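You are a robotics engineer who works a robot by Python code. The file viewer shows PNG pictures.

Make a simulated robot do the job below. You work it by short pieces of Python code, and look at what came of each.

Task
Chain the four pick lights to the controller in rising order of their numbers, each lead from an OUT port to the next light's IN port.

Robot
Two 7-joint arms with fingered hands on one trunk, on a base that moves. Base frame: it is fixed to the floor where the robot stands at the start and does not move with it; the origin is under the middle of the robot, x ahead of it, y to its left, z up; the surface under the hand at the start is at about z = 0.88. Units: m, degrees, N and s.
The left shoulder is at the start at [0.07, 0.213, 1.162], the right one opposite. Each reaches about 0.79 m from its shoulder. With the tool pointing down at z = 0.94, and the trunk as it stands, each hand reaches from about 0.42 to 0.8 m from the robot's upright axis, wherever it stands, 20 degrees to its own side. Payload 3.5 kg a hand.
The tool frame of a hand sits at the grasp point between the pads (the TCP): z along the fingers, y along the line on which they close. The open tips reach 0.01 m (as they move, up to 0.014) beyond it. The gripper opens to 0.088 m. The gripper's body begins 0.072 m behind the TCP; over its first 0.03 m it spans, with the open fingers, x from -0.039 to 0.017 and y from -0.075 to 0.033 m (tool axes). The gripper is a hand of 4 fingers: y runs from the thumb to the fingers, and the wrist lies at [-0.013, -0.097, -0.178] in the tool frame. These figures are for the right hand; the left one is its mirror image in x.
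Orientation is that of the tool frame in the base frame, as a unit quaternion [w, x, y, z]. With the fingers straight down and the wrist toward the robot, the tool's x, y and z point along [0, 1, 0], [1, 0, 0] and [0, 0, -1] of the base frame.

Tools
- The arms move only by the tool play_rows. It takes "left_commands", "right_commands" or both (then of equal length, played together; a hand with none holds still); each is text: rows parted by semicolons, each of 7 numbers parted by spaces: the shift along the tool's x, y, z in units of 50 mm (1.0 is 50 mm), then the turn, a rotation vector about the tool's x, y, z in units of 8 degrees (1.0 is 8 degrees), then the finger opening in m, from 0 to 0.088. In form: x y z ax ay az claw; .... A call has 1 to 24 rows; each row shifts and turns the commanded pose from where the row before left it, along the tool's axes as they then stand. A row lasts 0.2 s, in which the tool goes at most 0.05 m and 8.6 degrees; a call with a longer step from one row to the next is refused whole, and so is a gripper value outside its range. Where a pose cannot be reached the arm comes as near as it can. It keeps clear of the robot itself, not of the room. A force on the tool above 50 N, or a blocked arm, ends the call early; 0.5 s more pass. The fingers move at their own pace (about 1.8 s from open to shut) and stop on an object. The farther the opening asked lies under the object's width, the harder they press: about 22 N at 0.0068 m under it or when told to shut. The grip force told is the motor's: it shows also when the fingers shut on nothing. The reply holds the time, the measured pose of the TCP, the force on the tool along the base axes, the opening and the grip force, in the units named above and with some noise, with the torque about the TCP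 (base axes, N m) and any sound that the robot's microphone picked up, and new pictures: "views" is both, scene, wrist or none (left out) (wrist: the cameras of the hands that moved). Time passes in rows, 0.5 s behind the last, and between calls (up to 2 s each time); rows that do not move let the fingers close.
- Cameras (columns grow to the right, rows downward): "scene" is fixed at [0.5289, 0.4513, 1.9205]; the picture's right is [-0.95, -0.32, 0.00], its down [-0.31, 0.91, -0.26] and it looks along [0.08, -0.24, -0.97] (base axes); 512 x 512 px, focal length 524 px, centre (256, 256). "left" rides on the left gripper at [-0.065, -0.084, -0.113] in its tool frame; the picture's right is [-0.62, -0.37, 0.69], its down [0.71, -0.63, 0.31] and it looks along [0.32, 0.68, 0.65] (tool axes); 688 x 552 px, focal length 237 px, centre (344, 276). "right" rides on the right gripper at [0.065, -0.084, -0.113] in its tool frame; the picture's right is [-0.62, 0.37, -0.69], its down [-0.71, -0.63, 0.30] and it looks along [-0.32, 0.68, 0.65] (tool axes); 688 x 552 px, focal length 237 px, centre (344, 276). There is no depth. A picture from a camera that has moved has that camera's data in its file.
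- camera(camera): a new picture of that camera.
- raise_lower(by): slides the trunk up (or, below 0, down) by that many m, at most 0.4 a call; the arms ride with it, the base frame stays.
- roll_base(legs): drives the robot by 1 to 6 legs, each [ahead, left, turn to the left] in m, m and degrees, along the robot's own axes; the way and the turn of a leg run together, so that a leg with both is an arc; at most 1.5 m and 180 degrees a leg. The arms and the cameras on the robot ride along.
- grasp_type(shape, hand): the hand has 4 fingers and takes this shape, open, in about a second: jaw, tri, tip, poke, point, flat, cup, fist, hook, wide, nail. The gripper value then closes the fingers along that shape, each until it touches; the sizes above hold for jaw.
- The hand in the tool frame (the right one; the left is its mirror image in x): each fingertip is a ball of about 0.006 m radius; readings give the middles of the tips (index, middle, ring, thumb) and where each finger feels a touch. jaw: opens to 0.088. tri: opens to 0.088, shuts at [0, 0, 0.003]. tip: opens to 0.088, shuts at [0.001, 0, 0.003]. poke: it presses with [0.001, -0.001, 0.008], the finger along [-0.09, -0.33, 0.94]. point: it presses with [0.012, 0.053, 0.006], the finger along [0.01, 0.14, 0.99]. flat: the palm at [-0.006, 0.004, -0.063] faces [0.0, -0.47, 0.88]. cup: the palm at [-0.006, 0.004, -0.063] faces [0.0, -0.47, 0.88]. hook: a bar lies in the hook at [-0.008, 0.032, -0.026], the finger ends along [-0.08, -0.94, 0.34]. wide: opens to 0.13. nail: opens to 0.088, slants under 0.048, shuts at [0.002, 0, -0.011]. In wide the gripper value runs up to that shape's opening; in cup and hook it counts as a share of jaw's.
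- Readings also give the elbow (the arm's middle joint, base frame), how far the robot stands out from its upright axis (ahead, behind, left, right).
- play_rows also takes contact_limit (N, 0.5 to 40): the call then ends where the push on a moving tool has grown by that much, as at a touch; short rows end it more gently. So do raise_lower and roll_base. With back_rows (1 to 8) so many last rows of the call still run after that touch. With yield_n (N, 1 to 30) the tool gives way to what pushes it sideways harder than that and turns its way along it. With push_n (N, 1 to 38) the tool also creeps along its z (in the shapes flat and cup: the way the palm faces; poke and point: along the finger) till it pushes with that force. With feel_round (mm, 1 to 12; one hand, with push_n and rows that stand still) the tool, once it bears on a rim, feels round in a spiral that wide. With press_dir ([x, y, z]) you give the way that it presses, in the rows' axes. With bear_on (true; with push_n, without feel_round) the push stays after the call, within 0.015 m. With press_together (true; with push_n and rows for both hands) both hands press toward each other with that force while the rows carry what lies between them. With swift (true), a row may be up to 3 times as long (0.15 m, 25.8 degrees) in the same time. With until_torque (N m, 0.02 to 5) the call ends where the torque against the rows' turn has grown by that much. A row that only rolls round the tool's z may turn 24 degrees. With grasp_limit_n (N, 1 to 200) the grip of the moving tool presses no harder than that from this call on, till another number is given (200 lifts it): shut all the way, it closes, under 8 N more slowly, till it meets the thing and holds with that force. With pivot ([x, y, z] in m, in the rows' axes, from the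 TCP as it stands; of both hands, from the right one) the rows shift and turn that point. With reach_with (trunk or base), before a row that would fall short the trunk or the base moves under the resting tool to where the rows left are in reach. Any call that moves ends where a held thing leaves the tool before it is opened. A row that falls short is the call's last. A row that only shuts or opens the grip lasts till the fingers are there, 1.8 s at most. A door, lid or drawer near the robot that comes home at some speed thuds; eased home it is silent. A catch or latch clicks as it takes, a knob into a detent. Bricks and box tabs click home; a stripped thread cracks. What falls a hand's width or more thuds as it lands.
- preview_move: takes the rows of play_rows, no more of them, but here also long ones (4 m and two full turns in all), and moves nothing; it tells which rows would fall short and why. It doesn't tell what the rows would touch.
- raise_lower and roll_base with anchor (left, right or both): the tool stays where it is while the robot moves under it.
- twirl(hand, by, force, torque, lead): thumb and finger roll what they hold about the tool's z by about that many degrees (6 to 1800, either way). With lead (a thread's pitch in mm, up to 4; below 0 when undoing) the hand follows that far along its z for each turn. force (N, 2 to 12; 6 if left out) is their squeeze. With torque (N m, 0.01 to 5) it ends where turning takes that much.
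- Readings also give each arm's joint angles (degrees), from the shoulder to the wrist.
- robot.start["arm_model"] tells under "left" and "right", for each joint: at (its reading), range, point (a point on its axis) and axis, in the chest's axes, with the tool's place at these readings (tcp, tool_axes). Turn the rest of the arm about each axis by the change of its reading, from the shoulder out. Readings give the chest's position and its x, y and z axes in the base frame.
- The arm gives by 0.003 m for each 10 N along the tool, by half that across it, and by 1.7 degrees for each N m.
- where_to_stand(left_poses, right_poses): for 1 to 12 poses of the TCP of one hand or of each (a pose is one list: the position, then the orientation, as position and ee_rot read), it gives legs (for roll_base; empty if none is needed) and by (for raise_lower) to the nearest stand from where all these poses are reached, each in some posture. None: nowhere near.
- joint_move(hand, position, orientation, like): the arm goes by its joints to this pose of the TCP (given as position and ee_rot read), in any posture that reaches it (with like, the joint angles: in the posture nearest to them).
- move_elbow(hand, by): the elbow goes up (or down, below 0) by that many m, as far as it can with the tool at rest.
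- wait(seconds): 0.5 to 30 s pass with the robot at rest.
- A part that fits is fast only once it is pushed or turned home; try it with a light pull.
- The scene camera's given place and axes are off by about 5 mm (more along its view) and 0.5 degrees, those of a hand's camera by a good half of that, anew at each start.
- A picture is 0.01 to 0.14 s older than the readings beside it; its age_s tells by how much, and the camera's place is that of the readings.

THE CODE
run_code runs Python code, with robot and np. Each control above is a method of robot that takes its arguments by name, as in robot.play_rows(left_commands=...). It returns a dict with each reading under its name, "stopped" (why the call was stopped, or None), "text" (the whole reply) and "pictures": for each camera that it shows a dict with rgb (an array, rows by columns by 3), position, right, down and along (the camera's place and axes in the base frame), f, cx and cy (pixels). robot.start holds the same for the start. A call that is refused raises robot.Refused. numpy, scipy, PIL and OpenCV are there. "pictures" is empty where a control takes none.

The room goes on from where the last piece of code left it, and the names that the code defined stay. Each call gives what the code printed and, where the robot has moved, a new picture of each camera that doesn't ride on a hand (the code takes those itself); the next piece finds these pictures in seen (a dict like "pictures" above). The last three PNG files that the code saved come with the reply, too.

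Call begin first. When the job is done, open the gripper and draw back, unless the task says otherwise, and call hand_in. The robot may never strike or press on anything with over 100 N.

Request:
begin()

```text
The code runs in /workdir/runs/start0.
clock: 0.0
left_position: [0.4712, 0.3396, 1.2131]
left_ee_rot: [-0.001, 0.707, 0.707, 0.0]
left_ft_force: [0.2, 0.4, -1.2]
left_ft_torque: [0.01, 0.01, 0.0]
left_finger_gap: 0.0877
left_grasp_force: 0.1
left_shape: jaw
left_fingertips: [[-0.0052, 0.0482, 0.0021], [0.0085, 0.0505, 0.0033], [0.0231, 0.0508, 0.0005], [0.0009, -0.0509, 0.0012]]
left_joint angles: [159.8, -13.9, -59.0, 100.5, -62.4, -27.2, 5.5]
left_elbow: [0.1843, 0.1687, 1.4295]
right_position: [0.5562, -0.0794, 1.1533]
right_ee_rot: [-0.001, 0.707, 0.707, -0.001]
right_ft_force: [-0.6, -0.2, 0.0]
right_ft_torque: [-0.01, 0.03, -0.04]
right_finger_gap: 0.0878
right_grasp_force: 0.1
right_shape: jaw
right_fingertips: [[0.004, 0.0487, 0.0017], [-0.0088, 0.0492, 0.0027], [-0.0227, 0.0494, 0.0001], [0.0005, -0.0499, 0.001]]
right_joint angles: [149.2, 10.1, 46.9, 91.3, 50.5, -20.9, -9.8]
right_elbow: [0.2382, -0.2441, 1.4053]
trunk travel left (down, up): [-0.725, 0.115]
robot x, y, heading: [0.0008, -0.0007, 0.1]
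stands out: [0.62, 0.265, 0.394, 0.313]
chest position: [0.0036, 0.0011, 1.1623]
chest axes: [[1.0, 0.0, -0.0028], [0.0, 1.0, -0.0004], [0.0028, 0.0004, 1.0]]
at 0 s; pictures: scene
```

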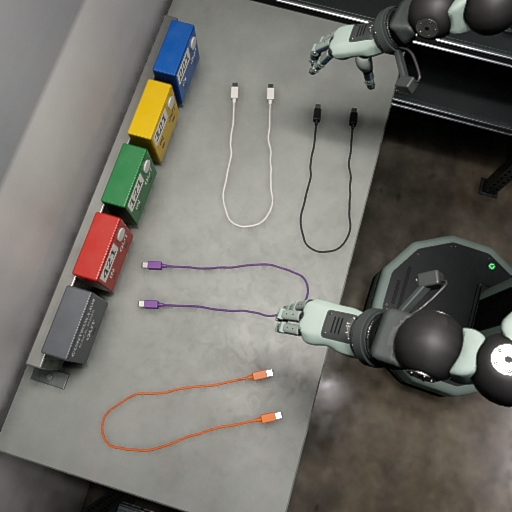

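```python
from PIL import Image
import json
print(robot.start.keys())
print(robot.start['arm_model'])
for k,p in robot.start['pictures'].items():
    print(k,{a:b for a,b in p.items() if a!='rgb'})
rl=robot.camera(camera='left'); rr=robot.camera(camera='right')
print(rl['text'])
Image.fromarray(rl['pictures']['left']['rgb']).save('l.png')
Image.fromarray(rr['pictures']['right']['rgb']).save('r.png')
Image.fromarray(robot.start['pictures']['scene']['rgb']).resize((1536,1536),Image.LANCZOS).save('s.png')
for r,k in ((rl,'left'),(rr,'right')):
    print({a:b for a,b in r['pictures'][k].items() if a!='rgb'})
```

```text
dict_keys(['stopped', 'text', 'clock', 'left_position', 'left_ee_rot', 'left_ft_force', 'left_ft_torque', 'left_finger_gap', 'left_grasp_force', 'left_shape', 'left_fingertips', 'left_joint angles', 'left_elbow', 'right_position', 'right_ee_rot', 'right_ft_force', 'right_ft_torque', 'right_finger_gap', 'right_grasp_force', 'right_shape', 'right_fingertips', 'right_joint angles', 'right_elbow', 'trunk travel left (down, up)', 'robot x, y, heading', 'stands out', 'chest position', 'chest axes', 'pictures', 'arm_model'])
{'left': {'at': [159.84, -13.95, -58.98, 100.54, -62.39, -27.2, 5.47], 'range': [[-66.0, 170.0], [-23.0, 147.0], [-147.0, 147.0], [2.0, 144.0], [-84.0, 84.0], [-115.0, 115.0], [-172.0, 172.0]], 'point': [[0.0667, 0.1449, 0.0004], [0.0667, 0.2124, 0.0004], [0.0961, 0.191, 0.0812], [0.1807, 0.1652, 0.2701], [0.3005, 0.3537, 0.2631], [0.3656, 0.3506, 0.2318], [0.3989, 0.3506, 0.188]], 'axis': [[0.0, -1.0, -0.0004], [-0.9397, -0.0002, 0.3421], [-0.332, 0.2415, -0.9119], [-0.7628, 0.4999, 0.4101], [0.4279, -0.0852, 0.8998], [-0.076, -0.9954, -0.0582], [-0.6055, -0.0003, 0.7959]], 'slides': [False, False, False, False, False, False, False], 'tcp': [0.4633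, 0.338, 0.0544], 'tool_axes': [[0.0, 1.0, 0.0004], [1.0, 0.0, 0.0046], [0.0046, 0.0004, -1.0]]}, 'right': {'at': [149.15, 10.06, 46.85, 91.29, 50.5, -20.87, -9.76], 'range': [[-66.0, 170.0], [-23.0, 147.0], [-147.0, 147.0], [2.0, 144.0], [-84.0, 84.0], [-115.0, 115.0], [-172.0, 172.0]], 'point': [[0.0667, -0.1459, 0.0003], [0.0667, -0.2134, 0.0003], [0.1112, -0.2289, 0.0752], [0.2339, -0.2443, 0.2432], [0.391, -0.0888, 0.2103], [0.4522, -0.0932, 0.1719], [0.4855, -0.0931, 0.1281]], 'axis': [[0.0, -1.0, -0.0004], [0.86, 0.0002, -0.5104], [0.5025, -0.1751, 0.8467], [-0.5665, 0.6731, 0.4754], [-0.5171, 0.1588, -0.8411], [-0.1348, -0.9855, -0.1032], [0.6055, 0.0005, -0.7958]], 'slides': [False, False, False, False, False, False, False], 'tcp': [0.5499, -0.0805, -0.0055], 'tool_axes': [[-0.0001, 1.0, 0.0005], [1.0, 0.0001, 0.0046], [0.0046, 0.0005, -1.0]]}}
scene {'position': array([0.5289, 0.4513, 1.9205]), 'right': array([-0.9458, -0.3248,  0.    ]), 'down': array([-0.3138,  0.9137, -0.2584]), 'along': array([ 0.0839, -0.2443, -0.966 ]), 'f': 523.5, 'cx': 256.0, 'cy': 256.0, 'age_s': 0.121}
right {'position': array([ 0.4726, -0.0131,  1.2667]), 'right': array([ 0.3694, -0.6199,  0.6923]), 'down': array([-0.6295, -0.715 , -0.3043]), 'along': array([ 0.6836, -0.3233, -0.6543]), 'f': 237.0, 'cx': 344.0, 'cy': 276.0, 'age_s': 0.125}
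left {'position': array([0.3856, 0.2733, 1.3276]), 'right': array([-0.368 , -0.6209, -0.6921]), 'down': array([-0.6303,  0.7138, -0.3053]), 'along': array([ 0.6836,  0.3238, -0.654 ]), 'f': 237.0, 'cx': 344.0, 'cy': 276.0, 'age_s': 0.094}
taken
{'position': array([0.3856, 0.2733, 1.3276]), 'right': array([-0.368 , -0.6209, -0.6921]), 'down': array([-0.6303,  0.7138, -0.3053]), 'along': array([ 0.6836,  0.3238, -0.654 ]), 'f': 237.0, 'cx': 344.0, 'cy': 276.0, 'age_s': 0.094}
{'position': array([ 0.4726, -0.0131,  1.2667]), 'right': array([ 0.3694, -0.6199,  0.6923]), 'down': array([-0.6295, -0.715 , -0.3043]), 'along': array([ 0.6836, -0.3233, -0.6543]), 'f': 237.0, 'cx': 344.0, 'cy': 276.0, 'age_s': 0.125}
at 0 s; pictures: l.png, r.png, s.png
```

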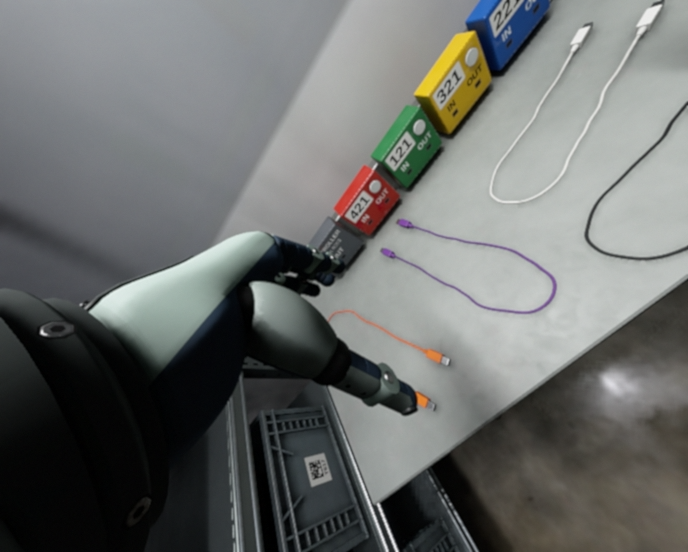

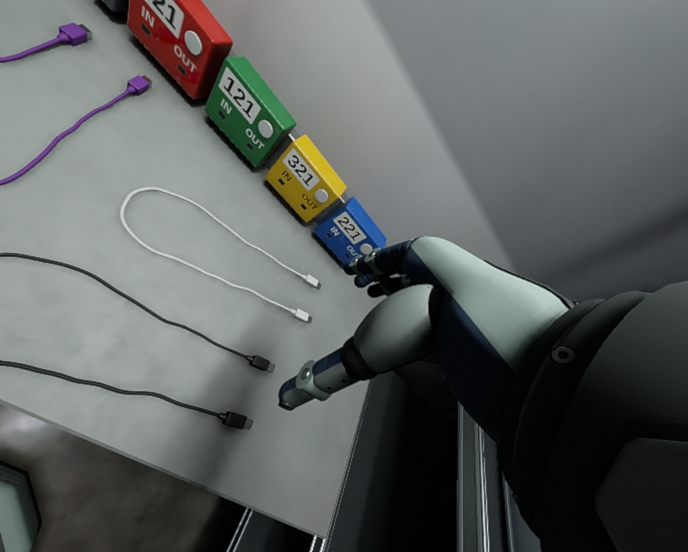

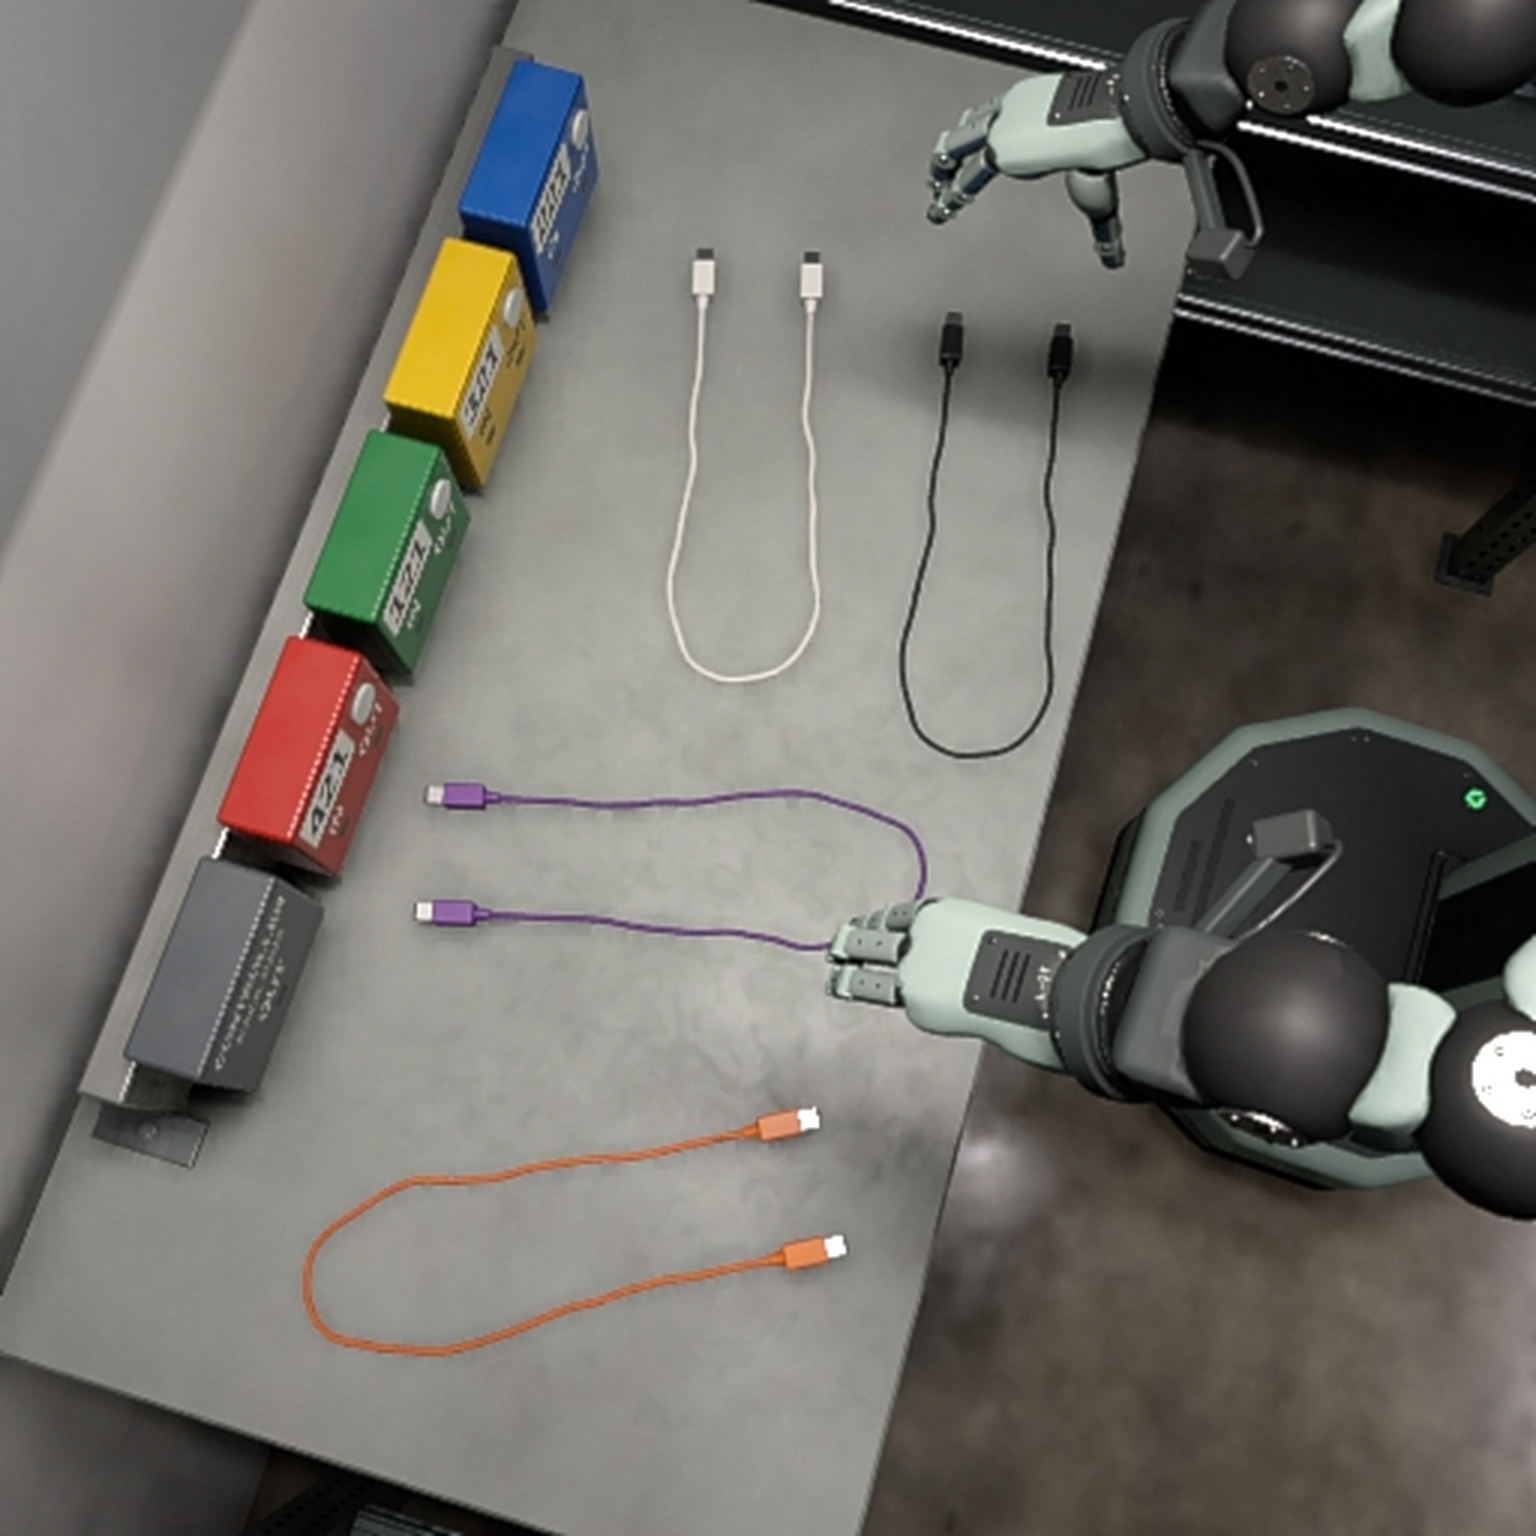

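```python
from scipy.spatial.transform import Rotation as Rot
import cv2, time
np.set_printoptions(precision=4,suppress=True,linewidth=160)
def ray(p,u,v):
    d=np.array(p['along'])+np.array(p['right'])*(u-p['cx'])/p['f']+np.array(p['down'])*(v-p['cy'])/p['f']
    return np.array(p['position']),d/np.linalg.norm(d)
def onz(p,u,v,z):
    o,d=ray(p,u,v); return o+d*(z-o[2])/d[2]
def onx(p,u,v,x):
    o,d=ray(p,u,v); return o+d*(x-o[0])/d[0]
def proj(p,X):
    d=np.array(X)-p['position']; z=d@p['along']
    return np.array([p['cx']+p['f']*(d@p['right'])/z,p['cy']+p['f']*(d@p['down'])/z])
def tri(obs):
    A=np.zeros((3,3));b=np.zeros(3)
    for p,u,v in obs:
        o,d=ray(p,u,v);M=np.eye(3)-np.outer(d,d);A+=M;b+=M@o
    X=np.linalg.solve(A,b)
    return X,[np.round(proj(p,X)-[u,v],1) for p,u,v in obs]
def crop(p,u,v,w,h,s,name=None):
    im=Image.fromarray(p['rgb'] if isinstance(p,dict) else p).crop((u,v,u+w,v+h)).resize((w*s,h*s),Image.BICUBIC)
    if name: im.save(name)
    return im
S0=robot.start['pictures']['scene'];L0=rl['pictures']['left'];R0=rr['pictures']['right']
pl={'w1':(704,275),'w2':(811,280),'k1':(951,343),'k2':(1060,353),'p1':(465,796),'p2':(453,913),'o1':(780,1126),'o2':(806,1253)}
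for k,(u,v) in pl.items(): print(k,onz(S0,u/3,v/3,0.885))
for k,(u,v) in {'blueL':(543,315),'blueR':(600,170),'yelL':(478,488),'grL':(410,676),'redL':(335,876),'redR':(397,712),'cR':(321,908),'cL':(250,1092),'tabl1':(1175,320),'tabl2':(860,1530),'tb3':(0,1350),'tb4':(520,0)}.items(): print(k,onz(S0,u/3,v/3,0.88))
print(tri([(S0,704/3,275/3),(L0,580,37),(R0,311,281)]))
print(tri([(S0,811/3,280/3),(L0,648,17),(R0,301,315)]))
print(tri([(S0,465/3,796/3),(L0,405,224),(R0,137,86)]))
print(tri([(S0,453/3,913/3),(L0,388,254),(R0,73,35)]))
crop(R0,100,0,300,280,4,'a.png'); crop(L0,290,0,280,290,4,'b.png')
```

```text
w1 [ 0.7875 -0.1547  0.885 ]
w2 [ 0.7107 -0.1766  0.885 ]
k1 [ 0.5966 -0.1605  0.885 ]
k2 [ 0.5185 -0.1787  0.885 ]
p1 [0.8071 0.2749 0.885 ]
p2 [0.7848 0.3521 0.885 ]
o1 [0.5341 0.4124 0.885 ]
o2 [0.4934 0.481  0.885 ]
blueL [ 0.8906 -0.0871  0.88  ]
blueR [ 0.8942 -0.2173  0.88  ]
yelL [0.8846 0.0586 0.88  ]
grL [0.8767 0.2064 0.88  ]
redL [0.8706 0.3541 0.88  ]
redR [0.8753 0.2336 0.88  ]
cR [0.8709 0.3772 0.88  ]
cL [0.8669 0.5037 0.88  ]
tabl1 [ 0.4453 -0.2357  0.88  ]
tabl2 [0.4109 0.6229 0.88  ]
tb3 [0.9504 0.6994 0.88  ]
tb4 [ 1.0081 -0.3416  0.88  ]
(array([ 0.7793, -0.1421,  0.8994]), [array([1.3, 2.2]), array([-2. ,  2.4]), array([3.6, 0.3])])
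(array([ 0.703 , -0.1633,  0.9021]), [array([1.6, 1.7]), array([-3.4,  3.3]), array([3.5, 0.1])])
(array([0.8002, 0.2784, 0.8907]), [array([2., 2.]), array([-0.1,  0.4]), array([5.1, 0.6])])
(array([0.7783, 0.3557, 0.8887]), [array([2. , 2.4]), array([ 0. , -0.3]), array([5.7, 1.2])])
at 0 s; pictures: a.png, b.png
```

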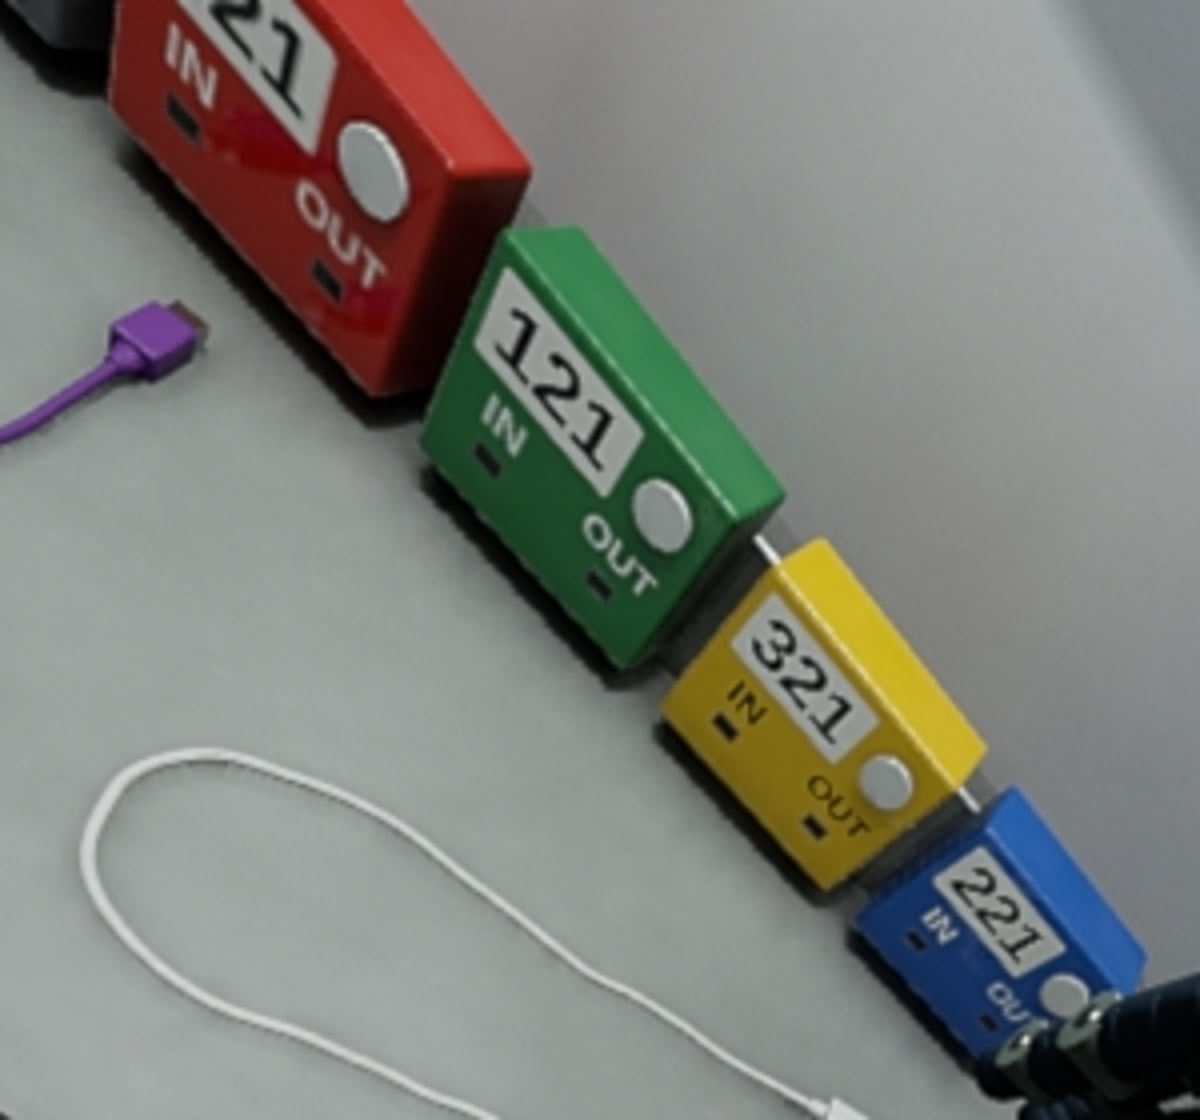

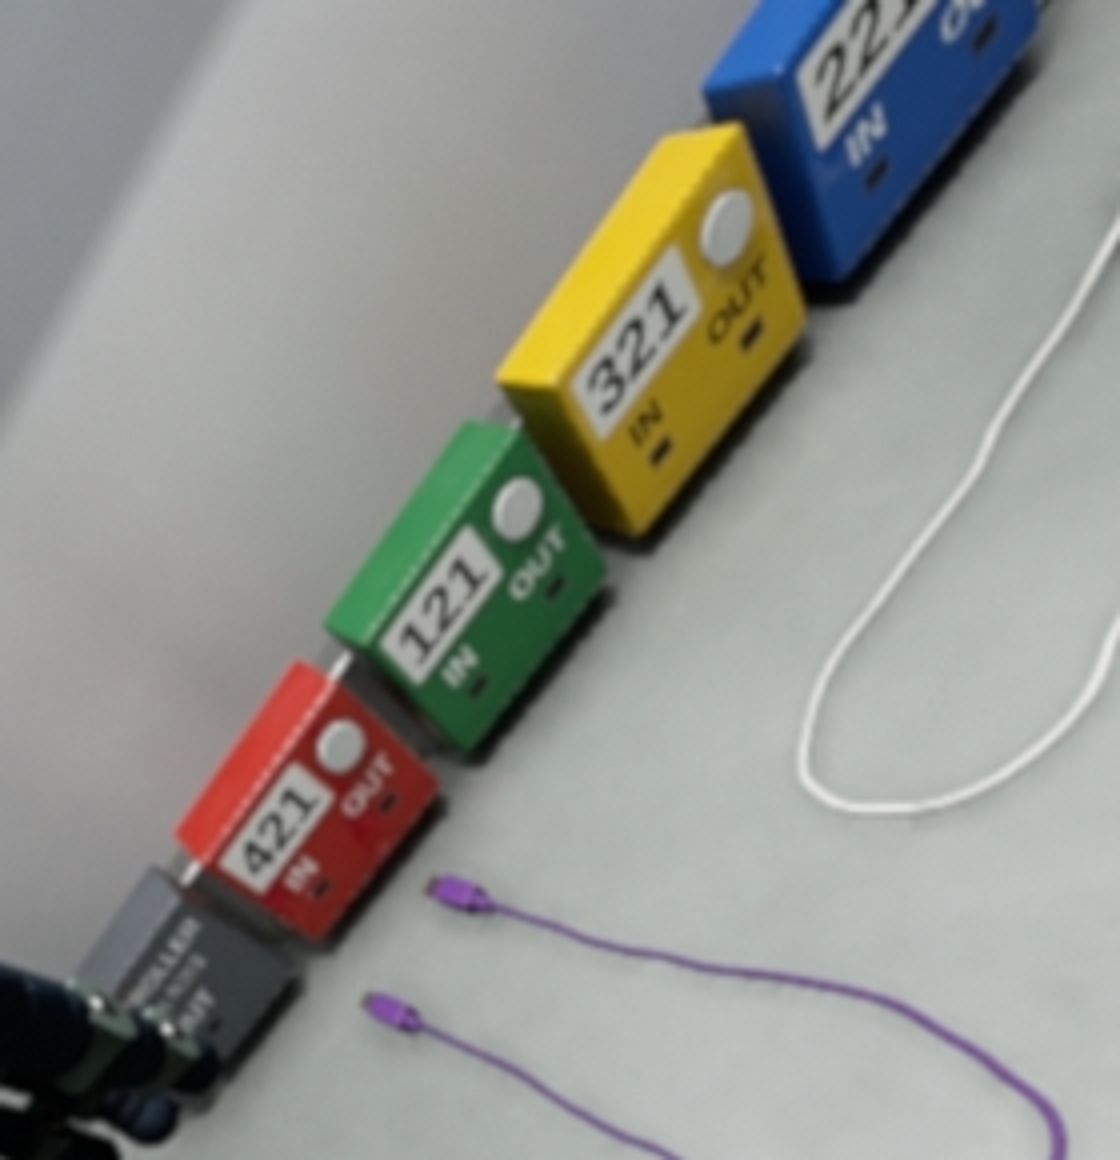

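```python
ST={'r':robot.start}
def upd(r):
    if 'right_position' in r: ST['r']=r
    return r
def q2R(q): return Rot.from_quat([q[1],q[2],q[3],q[0]]).as_matrix()
def R2q(R):
    q=Rot.from_matrix(R).as_quat(); return [float(q[3]),float(q[0]),float(q[1]),float(q[2])]
def pose(h):
    r=ST['r']; return np.array(r[h+'_position'],float),q2R(r[h+'_ee_rot'])
def Rz(a): return Rot.from_euler('z',a,degrees=True).as_matrix()
def Ry(a): return Rot.from_euler('y',a,degrees=True).as_matrix()
def Rx(a): return Rot.from_euler('x',a,degrees=True).as_matrix()
RDOWN=np.array([[0,1,0],[1,0,0],[0,0,-1.]]).T
def Rplug(yaw,tilt,h='right',roll=0):
    # plug points along yaw; fingers lean forward by tilt
    if h=='right': B=np.array([[-1,0,0],[0,1,0],[0,0,-1.]]).T
    else: B=np.array([[1,0,0],[0,-1,0],[0,0,-1.]]).T
    return Rz(yaw)@Rx(roll)@Ry(-tilt)@B
GR={'left':0.088,'right':0.088}
def mkrows(p0,R0,p1,R1,g,step=0.04,ang=7.5,n=None):
    rv=Rot.from_matrix(R0.T@R1).as_rotvec()
    if n is None: n=int(max(1,np.ceil(np.linalg.norm(p1-p0)/step),np.ceil(np.degrees(np.linalg.norm(rv))/ang)))
    rows=[];R=R0.copy();dR=Rot.from_rotvec(rv/n).as_matrix()
    for i in range(n):
        s=R.T@(p1-p0)/n/0.05; a=np.degrees(rv/n)/8
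        rows.append(list(s)+list(a)+[g]); R=R@dR
    return rows
def fmt(rows): return '; '.join(' '.join('%.5f'%x for x in r) for r in rows)
def brief(r,h):
    print(h[0],'t=%.1f'%r['clock'],'p',np.array(r[h+'_position']),'F',r[h+'_ft_force'],'T',r[h+'_ft_torque'],'gap',r[h+'_finger_gap'],'gf',r[h+'_grasp_force'],'STOP:' if r['stopped'] else '',r['stopped'] or '')
def prev(h,p1,R1):
    p0,R0=pose(h)
    r=robot.preview_move(**{h+'_commands':fmt(mkrows(p0,R0,np.array(p1,float),R1,GR[h],step=0.1,ang=20))})
    print(r['text']); return r
def go(h,p1=None,R1=None,g=None,step=0.04,ang=7.5,quiet=False,**kw):
    p0,R0=pose(h)
    p1=p0 if p1 is None else np.array(p1,float); R1=R0 if R1 is None else R1
    if g is not None: GR[h]=g
    rows=mkrows(p0,R0,p1,R1,GR[h],step,ang)
    for i in range(0,len(rows),24):
        r=upd(robot.play_rows(**{h+'_commands':fmt(rows[i:i+24])},**kw))
        if r['stopped']: break
    if not quiet:
        brief(r,h); p,R=pose(h)
        print('   err mm',np.round((p-p1)*1000,1),'deg %.1f'%np.degrees(Rot.from_matrix(R.T@R1).magnitude()),'J',r[h+'_joint angles'])
    return r
def cam(c,name=None):
    p=robot.camera(camera=c)['pictures'][c]
    if name: Image.fromarray(p['rgb']).save(name)
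    return p
print(Rplug(0,30))
for y in (-0.18,0.03,0.18,0.44):
  for t in (30,45):
    print(y,t,robot.where_to_stand(right_poses=[[0.86,y,0.915]+R2q(Rplug(2,t)),[0.80,y,0.93]+R2q(Rplug(2,t))])['text'])
prev('right',[0.72,-0.08,1.05],Rplug(2,35))
print(tri([(L0,290+660/4,452/4),(R0,100+725/4,726/4)]))
print(tri([(L0,290+751/4,335/4),(R0,100+815/4,826/4)]))
print(tri([(L0,290+477/4,685/4),(R0,100+487/4,460/4)]))
print(tri([(L0,290+555/4,588/4),(R0,100+600/4,585/4)]))
print(tri([(L0,290+878/4,176/4),(R0,100+916/4,939/4)]))
```

```text
[[-0.866  0.     0.5  ]
 [ 0.     1.     0.   ]
 [-0.5    0.    -0.866]]
-0.18 30 legs: [[0.3, 0.0, 0.0]]
by: 0.0
-0.18 45 legs: [[0.225, 0.0, 0.0]]
by: 0.0
0.03 30 legs: [[0.3, 0.0, 0.0]]
by: 0.0
0.03 45 legs: [[0.225, 0.075, 0.0]]
by: 0.0
0.18 30 legs: [[0.3, 0.15, 0.0]]
by: 0.0
0.18 45 legs: [[0.3, 0.075, 0.0]]
by: 0.0
0.44 30 legs: [[0.375, 0.3, 0.0]]
by: 0.0
0.44 45 legs: [[0.3, 0.3, 0.0]]
by: 0.0
every row is in reach
right fingertips at the last pose, as now bent (base frame): [[0.715, -0.032, 1.046], [0.727, -0.03, 1.054], [0.736, -0.03, 1.064], [0.722, -0.131, 1.05]]
(array([0.8558, 0.0445, 0.942 ]), [array([0.9, 0.7]), array([ 0.9, -1. ])])
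(array([ 0.857 , -0.0169,  0.944 ]), [array([0.9, 0.7]), array([ 0.8, -0.8])])
(array([0.8519, 0.1847, 0.9393]), [array([1.1, 0.8]), array([ 1.2, -1.3])])
(array([0.8545, 0.1225, 0.9395]), [array([0.8, 0.6]), array([ 0.9, -0.9])])
(array([ 0.8564, -0.0924,  0.9472]), [array([0.7, 0.5]), array([ 0.6, -0.6])])
at 0 s; pictures: scene
```

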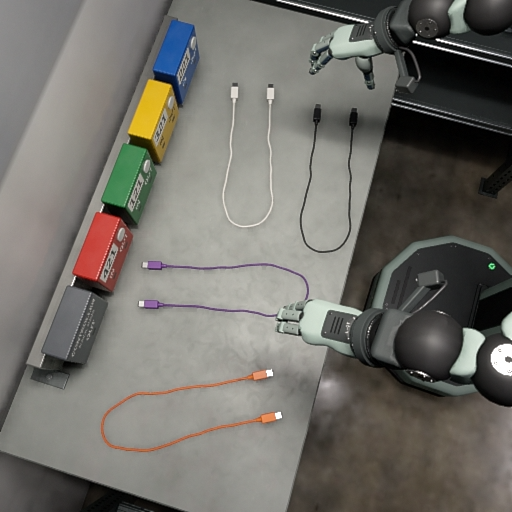

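```python
Rl=Rz(-25)@RDOWN
r=prev('left',[0.30,0.42,1.05],Rl)
if 'every row is in reach' in r['text']:
    go('left',[0.30,0.42,1.05],Rl)
    p=cam('left','l.png')
```

```text
every row is in reach
left fingertips at the last pose, as now bent (base frame): [[0.34, 0.393, 1.048], [0.347, 0.406, 1.047], [0.353, 0.418, 1.05], [0.253, 0.44, 1.049]]
l t=2.5 p [0.297  0.4199 1.0481] F [0.4, -0.8, 0.2] T [0.01, 0.01, 0.01] gap 0.0877 gf 0.1  
   err mm [-3.  -0.1 -1.9] deg 0.4 J [156.9, 11.6, -80.9, 128.1, -68.0, -26.5, -68.1]
at 2 s; pictures: scene, l.png
```

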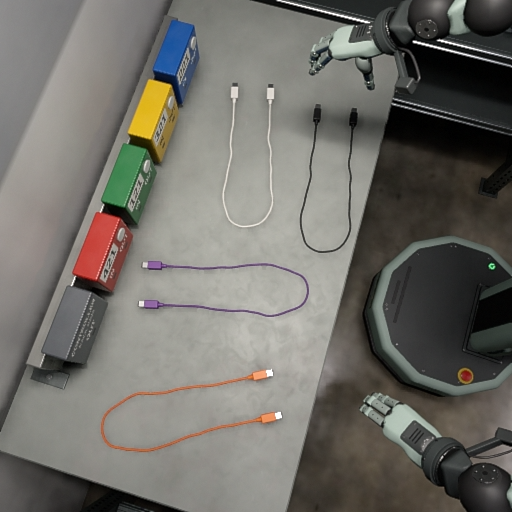

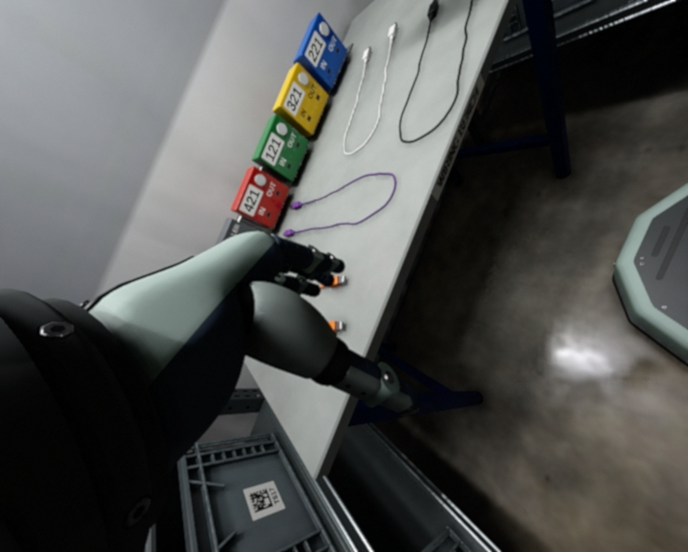

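```python
print(onz(p,563,173,0),onz(p,480,398,0), onz(p,616,265,0.2))
print(onz(p,318,478,0.88),onz(p,495,35,0.88),onz(p,420,245,0.88))
Lu=p
S1=seen['scene']
r=upd(robot.grasp_type(shape='tip',hand='right'));print(r['text'])
r=go('right',[0.70,-0.08,1.03],Rplug(2,35),g=0.03)
print(r['right_fingertips'])
R1=cam('right','r.png'); L1=cam('left','l.png')
```

```text
[ 0.52   -0.3777  0.    ] [0.4579 0.6236 0.    ] [0.2518 0.0527 0.2   ]
[0.3904 0.6706 0.88  ] [ 0.4286 -0.0325  0.88  ] [0.3955 0.3104 0.88  ]
clock: 3.4
left_position: [0.2971, 0.4195, 1.0483]
left_ee_rot: [0.002, 0.842, 0.539, -0.001]
left_ft_force: [-0.1, 0.3, 0.5]
left_ft_torque: [0.01, 0.03, 0.04]
left_finger_gap: 0.0877
left_grasp_force: 0.0
left_shape: jaw
left_fingertips: [[-0.0052, 0.0482, 0.0021], [0.0085, 0.0505, 0.0033], [0.0231, 0.0508, 0.0005], [0.0009, -0.0509, 0.0012]]
left_joint angles: [156.9, 11.6, -80.9, 128.1, -68.0, -26.5, -68.1]
left_elbow: [0.1823, 0.2991, 1.4227]
right_position: [0.557, -0.0782, 1.1521]
right_ee_rot: [0.0, 0.707, 0.707, -0.001]
right_ft_force: [-0.2, -0.1, -0.1]
right_ft_torque: [0.0, -0.01, 0.0]
right_finger_gap: 0.0881
right_grasp_force: 0.0
right_shape: tip
right_fingertips: [[0.001, 0.0496, 0.0026], [-0.0068, -0.0028, -0.035], [-0.0211, -0.0053, -0.0415], [0.0005, -0.0499, 0.001]]
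right_joint angles: [149.0, 10.0, 46.8, 91.2, 50.5, -20.9, -9.8]
right_elbow: [0.2387, -0.2442, 1.4033]
trunk travel left (down, up): [-0.725, 0.115]
robot x, y, heading: [0.0008, -0.0007, 0.1]
stands out: [0.613, 0.265, 0.529, 0.312]
chest position: [0.0023, 0.0018, 1.1628]
chest axes: [[1.0, 0.0, -0.0024], [0.0, 1.0, -0.001], [0.0024, 0.001, 1.0]]
r t=6.7 p [ 0.6987 -0.0808  1.0323] F [-0.9, 0.1, 0.3] T [-0.03, -0.01, 0.0] gap 0.0299 gf 0.1  
   err mm [-1.3 -0.8  2.3] deg 0.1 J [117.5, 12.8, 28.2, 59.3, -12.2, -33.0, -99.8]
[[-0.0006, 0.0208, 0.0027], [-0.0078, -0.0034, -0.0404], [-0.0204, -0.0062, -0.0459], [-0.0004, -0.0207, 0.0023]]
at 7 s; pictures: scene, r.png, l.png
```

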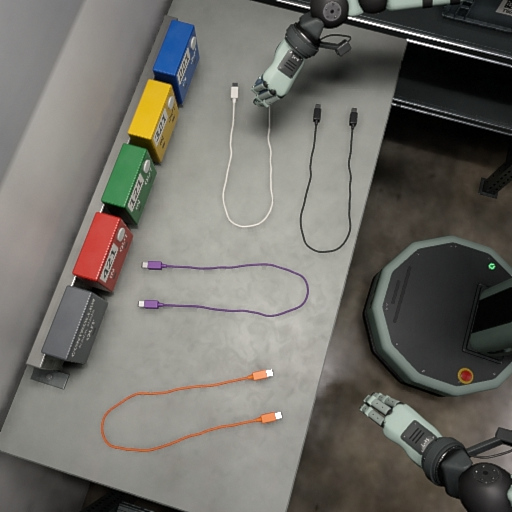

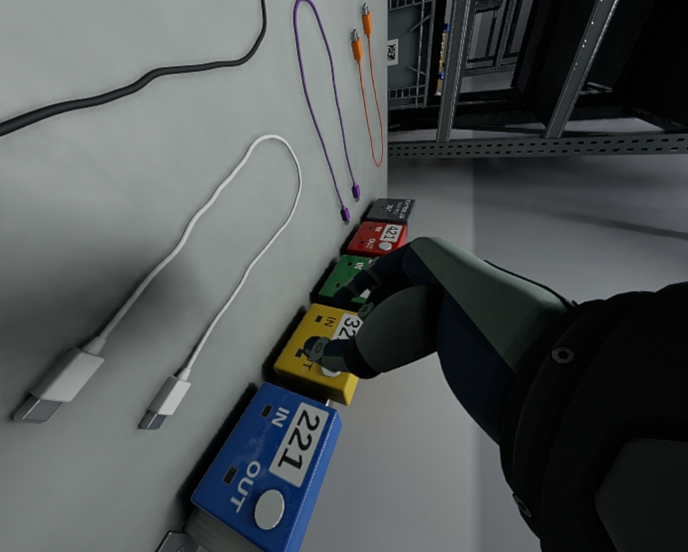

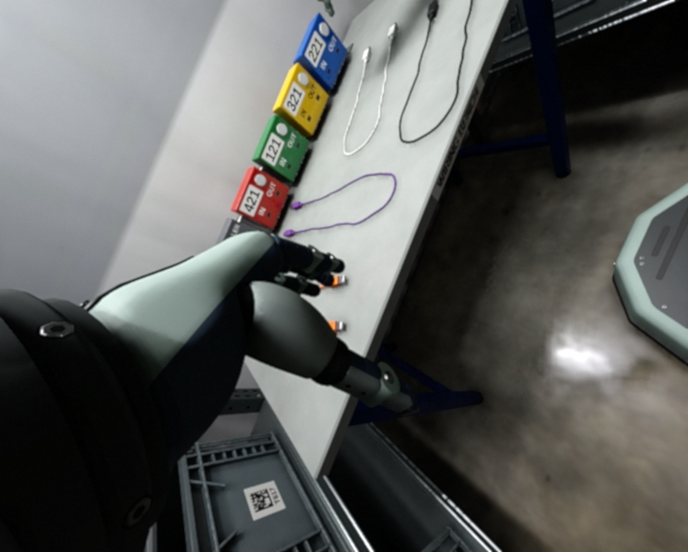

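```python
im=Image.new('RGB',(1500,1000))
im.paste(crop(R1,0,330,200,110,5),(0,0)); im.paste(crop(R1,200,380,100,120,4),(1000,0)); im.paste(crop(R1,295,300,45,60,7),(0,560)); im.paste(crop(R1,330,170,50,60,7),(400,560));im.paste(crop(R1,335,0,50,60,7),(800,560))
im.save('a.png')
Rl=Rz(-70)@Ry(-35)@RDOWN
r=prev('left',[0.36,0.30,1.15],Rl)
if 'every row is in reach' in r['text']:
    go('left',[0.36,0.30,1.15],Rl)
    L2=cam('left','l.png')
```

```text
left hand would fall short: row 3 (row 3: joint 1, 5 at its end (1 is at the shoulder); short by 0.029 m and 9.0 degrees; another posture of the arm reaches the last pose; with reach_with the robot looks for a place from which the rows are in reach)
left fingertips at the last pose, as now bent (base frame): [[0.37, 0.258, 1.178], [0.383, 0.262, 1.178], [0.396, 0.268, 1.18], [0.347, 0.337, 1.122]]
at 7 s; pictures: scene, a.png
```

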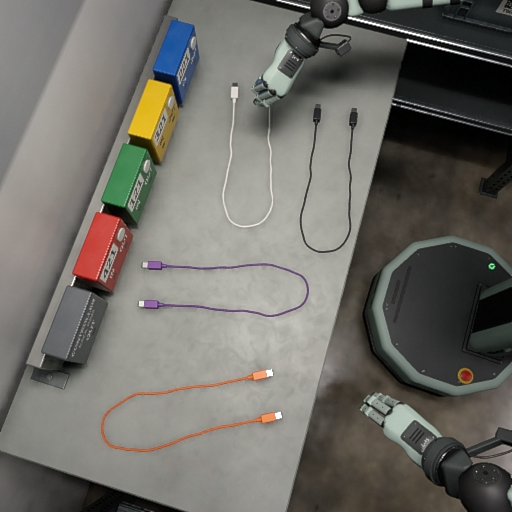

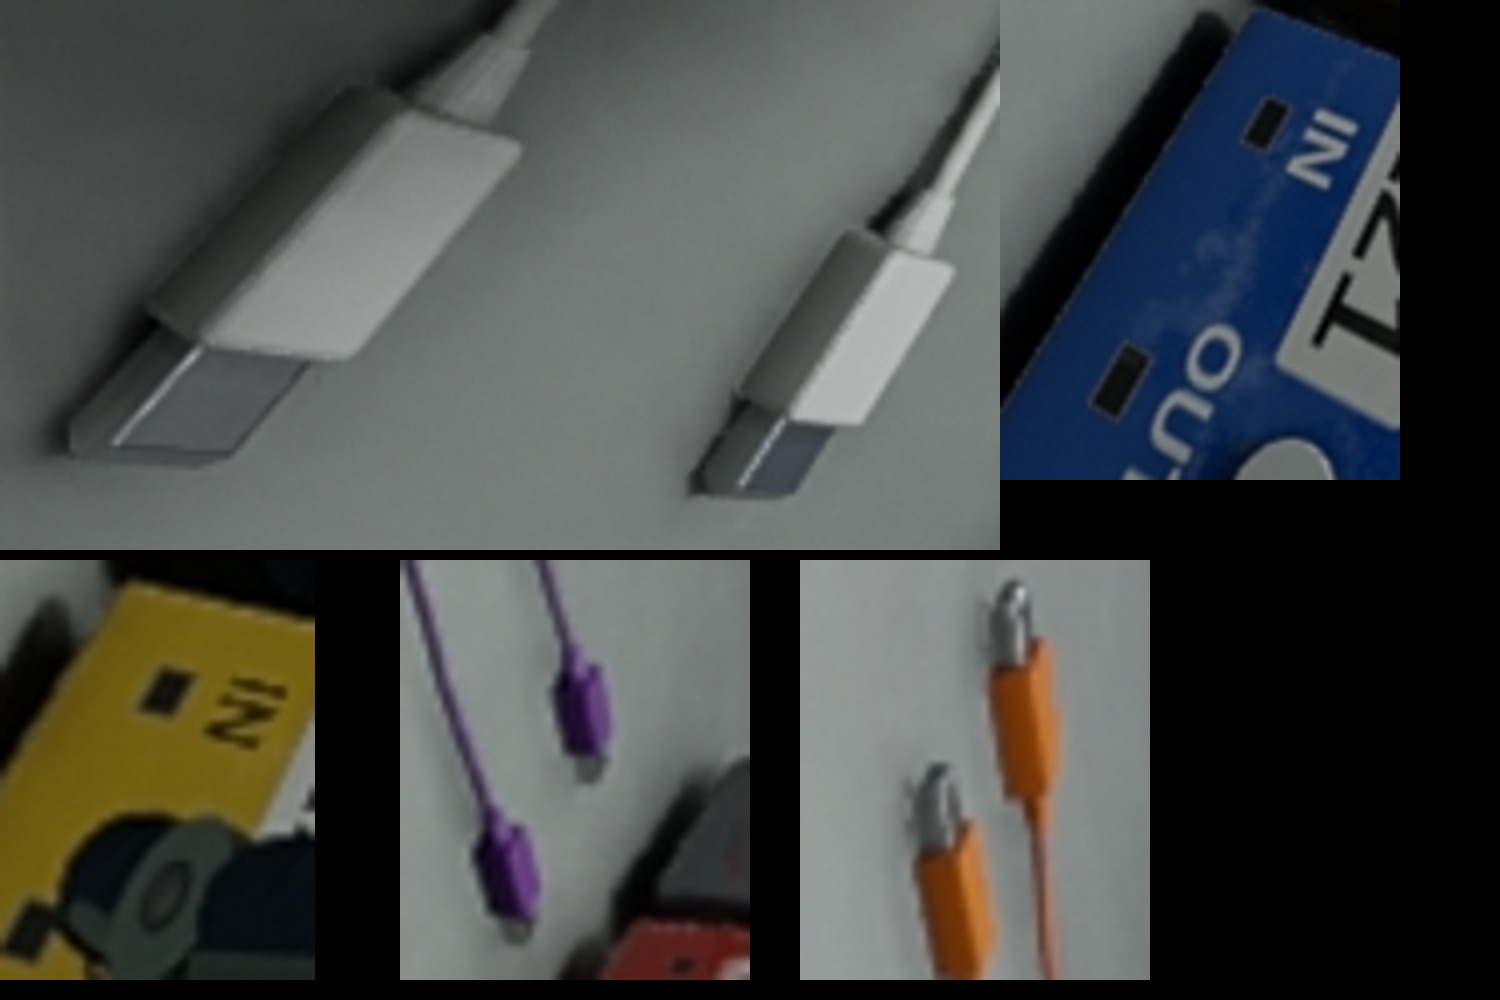

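```python
for pos,Rl in [([0.36,0.28,1.08],Rz(-65)@Ry(-20)@RDOWN),([0.36,0.25,1.05],Rz(-65)@RDOWN),([0.40,0.25,1.05],Rz(-55)@Ry(-20)@RDOWN)]:
    r=prev('left',pos,Rl)
    if 'every row is in reach' in r['text']:
        go('left',pos,Rl)
        L2=cam('left','l.png'); break
```

```text
every row is in reach
left fingertips at the last pose, as now bent (base frame): [[0.376, 0.234, 1.096], [0.389, 0.239, 1.096], [0.401, 0.246, 1.099], [0.341, 0.321, 1.064]]
l t=9.1 p [0.3594 0.2775 1.0797] F [0.7, 0.6, 0.2] T [0.01, 0.01, 0.02] gap 0.0877 gf 0.1  
   err mm [-0.6 -2.5 -0.3] deg 0.6 J [161.6, 19.0, -53.1, 123.5, -74.3, -38.2, -75.4]
at 9 s; pictures: scene, l.png
```

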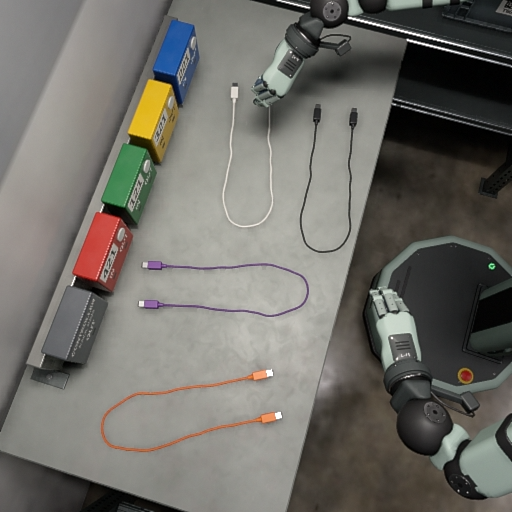

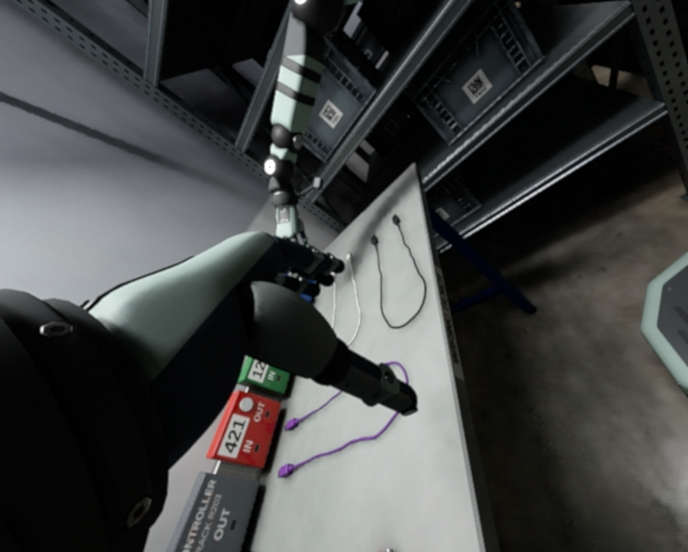

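```python
def plane(p,a,b):
    o,d1=ray(p,*a);_,d2=ray(p,*b);n=np.cross(d1,d2);return o,n/np.linalg.norm(n)
def hit(p,uv,pln):
    o,d=ray(p,*uv);return o+d*((pln[0]-o)@pln[1])/(d@pln[1])
for sa,la in [(((395,101),(512,135)),((462,250),(665,124))),(((410,41),(512,68)),((425,188),(630,10)))]:
    pln=plane(S1,*sa); print(hit(L2,la[0],pln),hit(L2,la[1],pln))
print(onz(L2,414,163,0.88),onz(S1,406,41,0.88),onz(S1,490,187,0))
print(ST['r']['right_elbow'],ST['r']['stands out'])
# table height from triangulation of white plug tips
print(tri([(R1,170.5,396),(R0,311,281)]),tri([(R1,71,372),(R0,301,315)]))
print(tri([(R1,266.5,411),(R0,100+916/4,939/4)]),tri([(R1,319,319),(R0,100+725/4,726/4)]))
```

```text
[ 0.6378 -0.6811  0.2417] [-0.0806 -0.6129  0.3516]
[ 0.5043 -0.5288  0.7399] [-0.0572 -0.5293  0.7567]
[ 0.4455 -0.4255  0.88  ] [ 0.4584 -0.411   0.88  ] [-0.0842 -0.5995  0.    ]
[0.3402, -0.2644, 1.2745] [0.714, 0.265, 0.513, 0.334]
(array([ 0.7832, -0.1396,  0.8881]), [array([-0.6, -0.8]), array([ 0.4, -0.2])]) (array([ 0.7049, -0.1618,  0.8911]), [array([-0.2, -0.1]), array([ 0. , -0.1])])
(array([ 0.8794, -0.0978,  0.9269]), [array([-0.4, -0.8]), array([ 0.4, -0.1])]) (array([0.871 , 0.0463, 0.9272]), [array([-0.4, -0.6]), array([ 0.6, -0.2])])
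at 9 s; pictures: none, as the robot has not moved
```

```python
from scipy.optimize import least_squares
AM=robot.start['arm_model']
def fk(h,q,pts=False):
    m=AM[h];R=np.eye(3);t=np.zeros(3);P=[]
    for i in range(7):
        a=np.array(m['axis'][i]);a=a/np.linalg.norm(a);p=np.array(m['point'][i])
        P.append(R@p+t)
        Ri=Rot.from_rotvec(a*np.radians(q[i]-m['at'][i])).as_matrix()
        t=t+R@(p-Ri@p);R=R@Ri
    pos=R@np.array(m['tcp'])+t; Rt=R@np.array(m['tool_axes']).T
    return (pos,Rt,P) if pts else (pos,Rt)
def ik(h,p,R,base=(0,0,0),cz=1.162,q0=None,marg=4,tries=1):
    Rb=Rz(base[2]);pc=Rb.T@(np.array(p)-np.array([base[0],base[1],cz]))-[0.003,0,0];Rc=Rb.T@R
    rg=np.array(AM[h]['range']);lo=rg[:,0]+marg;hi=rg[:,1]-marg
    best=None
    for k in range(tries):
        qq=np.array(q0 if (q0 is not None and k==0) else (ST['r'][h+'_joint angles'] if k==0 else lo+(hi-lo)*np.random.rand(7)),float);qq=np.clip(qq,lo+.1,hi-.1)
        def f(q):
            a,b=fk(h,q);return np.r_[(a-pc)*1000,Rot.from_matrix(b.T@Rc).as_rotvec()*200,(q-qq)*0.003]
        s=least_squares(f,qq,bounds=(lo,hi),max_nfev=60)
        e=np.linalg.norm(s.fun[:6])
        if best is None or e<best[0]-0.05: best=(e,s.x)
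        if e<0.5: break
    return round(best[0],1),np.round(best[1])
r=ST['r'];print(fk('right',r['right_joint angles'])[0]+r['chest position'],r['right_position'])
for bx in (0.1,0.15,0.2,0.25):
  for t in (25,35,45):
    print(bx,t,[ik('right',[0.86,y,0.927],Rplug(2,t),base=(bx,0,0)) for y in (-0.1,0.1)])
for q in ([-10,10,0,20,0,0,0],[-30,10,0,60,0,0,0],[-50,10,0,120,0,0,0]):
    a,b,P=fk('left',q,True);print(q,a,P[3],P[5],b.T, a+b@[-0.065,-0.084,-0.113])
```

```text
[ 0.6977 -0.0814  1.0349] [0.6991, -0.081, 1.032]
0.1 25 [(np.float64(31.1), array([  87.,    2.,   42.,   11.,    0.,  -54., -112.])), (np.float64(60.1), array([ 87., -16.,  36.,  11.,   0., -38., -98.]))]
0.1 35 [(np.float64(12.1), array([  86.,    3.,   46.,   11.,    0.,  -49., -120.])), (np.float64(42.6), array([  85.,  -17.,   38.,   11.,    0.,  -32., -105.]))]
0.1 45 [(np.float64(0.0), array([  88.,    8.,   37.,   24.,  -15.,  -36., -114.])), (np.float64(26.8), array([  83.,  -17.,   42.,   11.,    0.,  -26., -114.]))]
0.15 25 [(np.float64(0.0), array([  94.,    8.,   35.,   29.,   -9.,  -51., -102.])), (np.float64(23.2), array([ 87., -17.,  35.,  11.,   0., -44., -95.]))]
0.15 35 [(np.float64(0.0), array([ 101.,   12.,   28.,   49.,  -16.,  -31., -105.])), (np.float64(4.5), array([  86.,  -18.,   35.,   11.,    0.,  -38., -101.]))]
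0.15 45 [(np.float64(0.0), array([ 104.,   15.,   25.,   60.,  -21.,  -16., -112.])), (np.float64(0.0), array([  95.,  -12.,   33.,   37.,   -6.,  -16., -102.]))]
0.2 25 [(np.float64(0.0), array([ 109.,   15.,   27.,   61.,  -13.,  -33., -101.])), (np.float64(0.0), array([ 99., -11.,  35.,  38.,  -2., -34., -90.]))]
0.2 35 [(np.float64(0.0), array([ 112.,   17.,   24.,   72.,  -16.,  -19., -108.])), (np.float64(0.0), array([104.,  -9.,  33.,  54.,  -5., -16., -94.]))]
0.2 45 [(np.float64(0.0), array([ 112.,   19.,   23.,   79.,  -21.,   -6., -116.])), (np.float64(0.0), array([ 105.,   -6.,   35.,   63.,   -4.,   -1., -103.]))]
0.25 25 [(np.float64(0.0), array([ 117.,   18.,   23.,   81.,  -13.,  -23., -103.])), (np.float64(0.0), array([110.,  -6.,  35.,  64.,  -2., -19., -89.]))]
0.25 35 [(np.float64(0.0), array([ 119.,   20.,   22.,   89.,  -16.,  -10., -111.])), (np.float64(0.0), array([111.,  -5.,  36.,  74.,  -2.,  -4., -95.]))]
0.25 45 [(np.float64(0.0), array([ 118.,   22.,   20.,   95.,  -21.,    2., -120.])), (np.float64(0.0), array([ 112.,   -4.,   36.,   80.,   -4.,   10., -102.]))]
[-10, 10, 0, 20, 0, 0, 0] [-0.2573  0.3321 -0.7045] [-0.0115  0.2638 -0.281 ] [-0.132   0.3136 -0.5459] [[ 0.0297  0.9847  0.1715]
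 [ 0.3954  0.146  -0.9068]
 [-0.918   0.0948 -0.3851]] [-0.1887  0.2451 -0.5959]
[-30, 10, 0, 60, 0, 0, 0] [-0.5965  0.2941 -0.2365] [-0.103   0.2638 -0.2373] [-0.3955  0.2937 -0.2646] [[ 0.0865  0.9847  0.151 ]
 [-0.5921  0.1728 -0.7871]
 [-0.8012 -0.0213  0.598 ]] [-0.4618  0.218  -0.2477]
[-50, 10, 0, 120, 0, 0, 0] [-0.265   0.2081  0.3179] [-0.1741  0.2637 -0.1649] [-0.2557  0.2425  0.1181] [[ 0.1328  0.9848  0.1122]
 [-0.8877  0.0678  0.4554]
 [ 0.4409 -0.1601  0.8832]] [-0.2489  0.1565  0.1725]
at 9 s; pictures: none, as the robot has not moved
```

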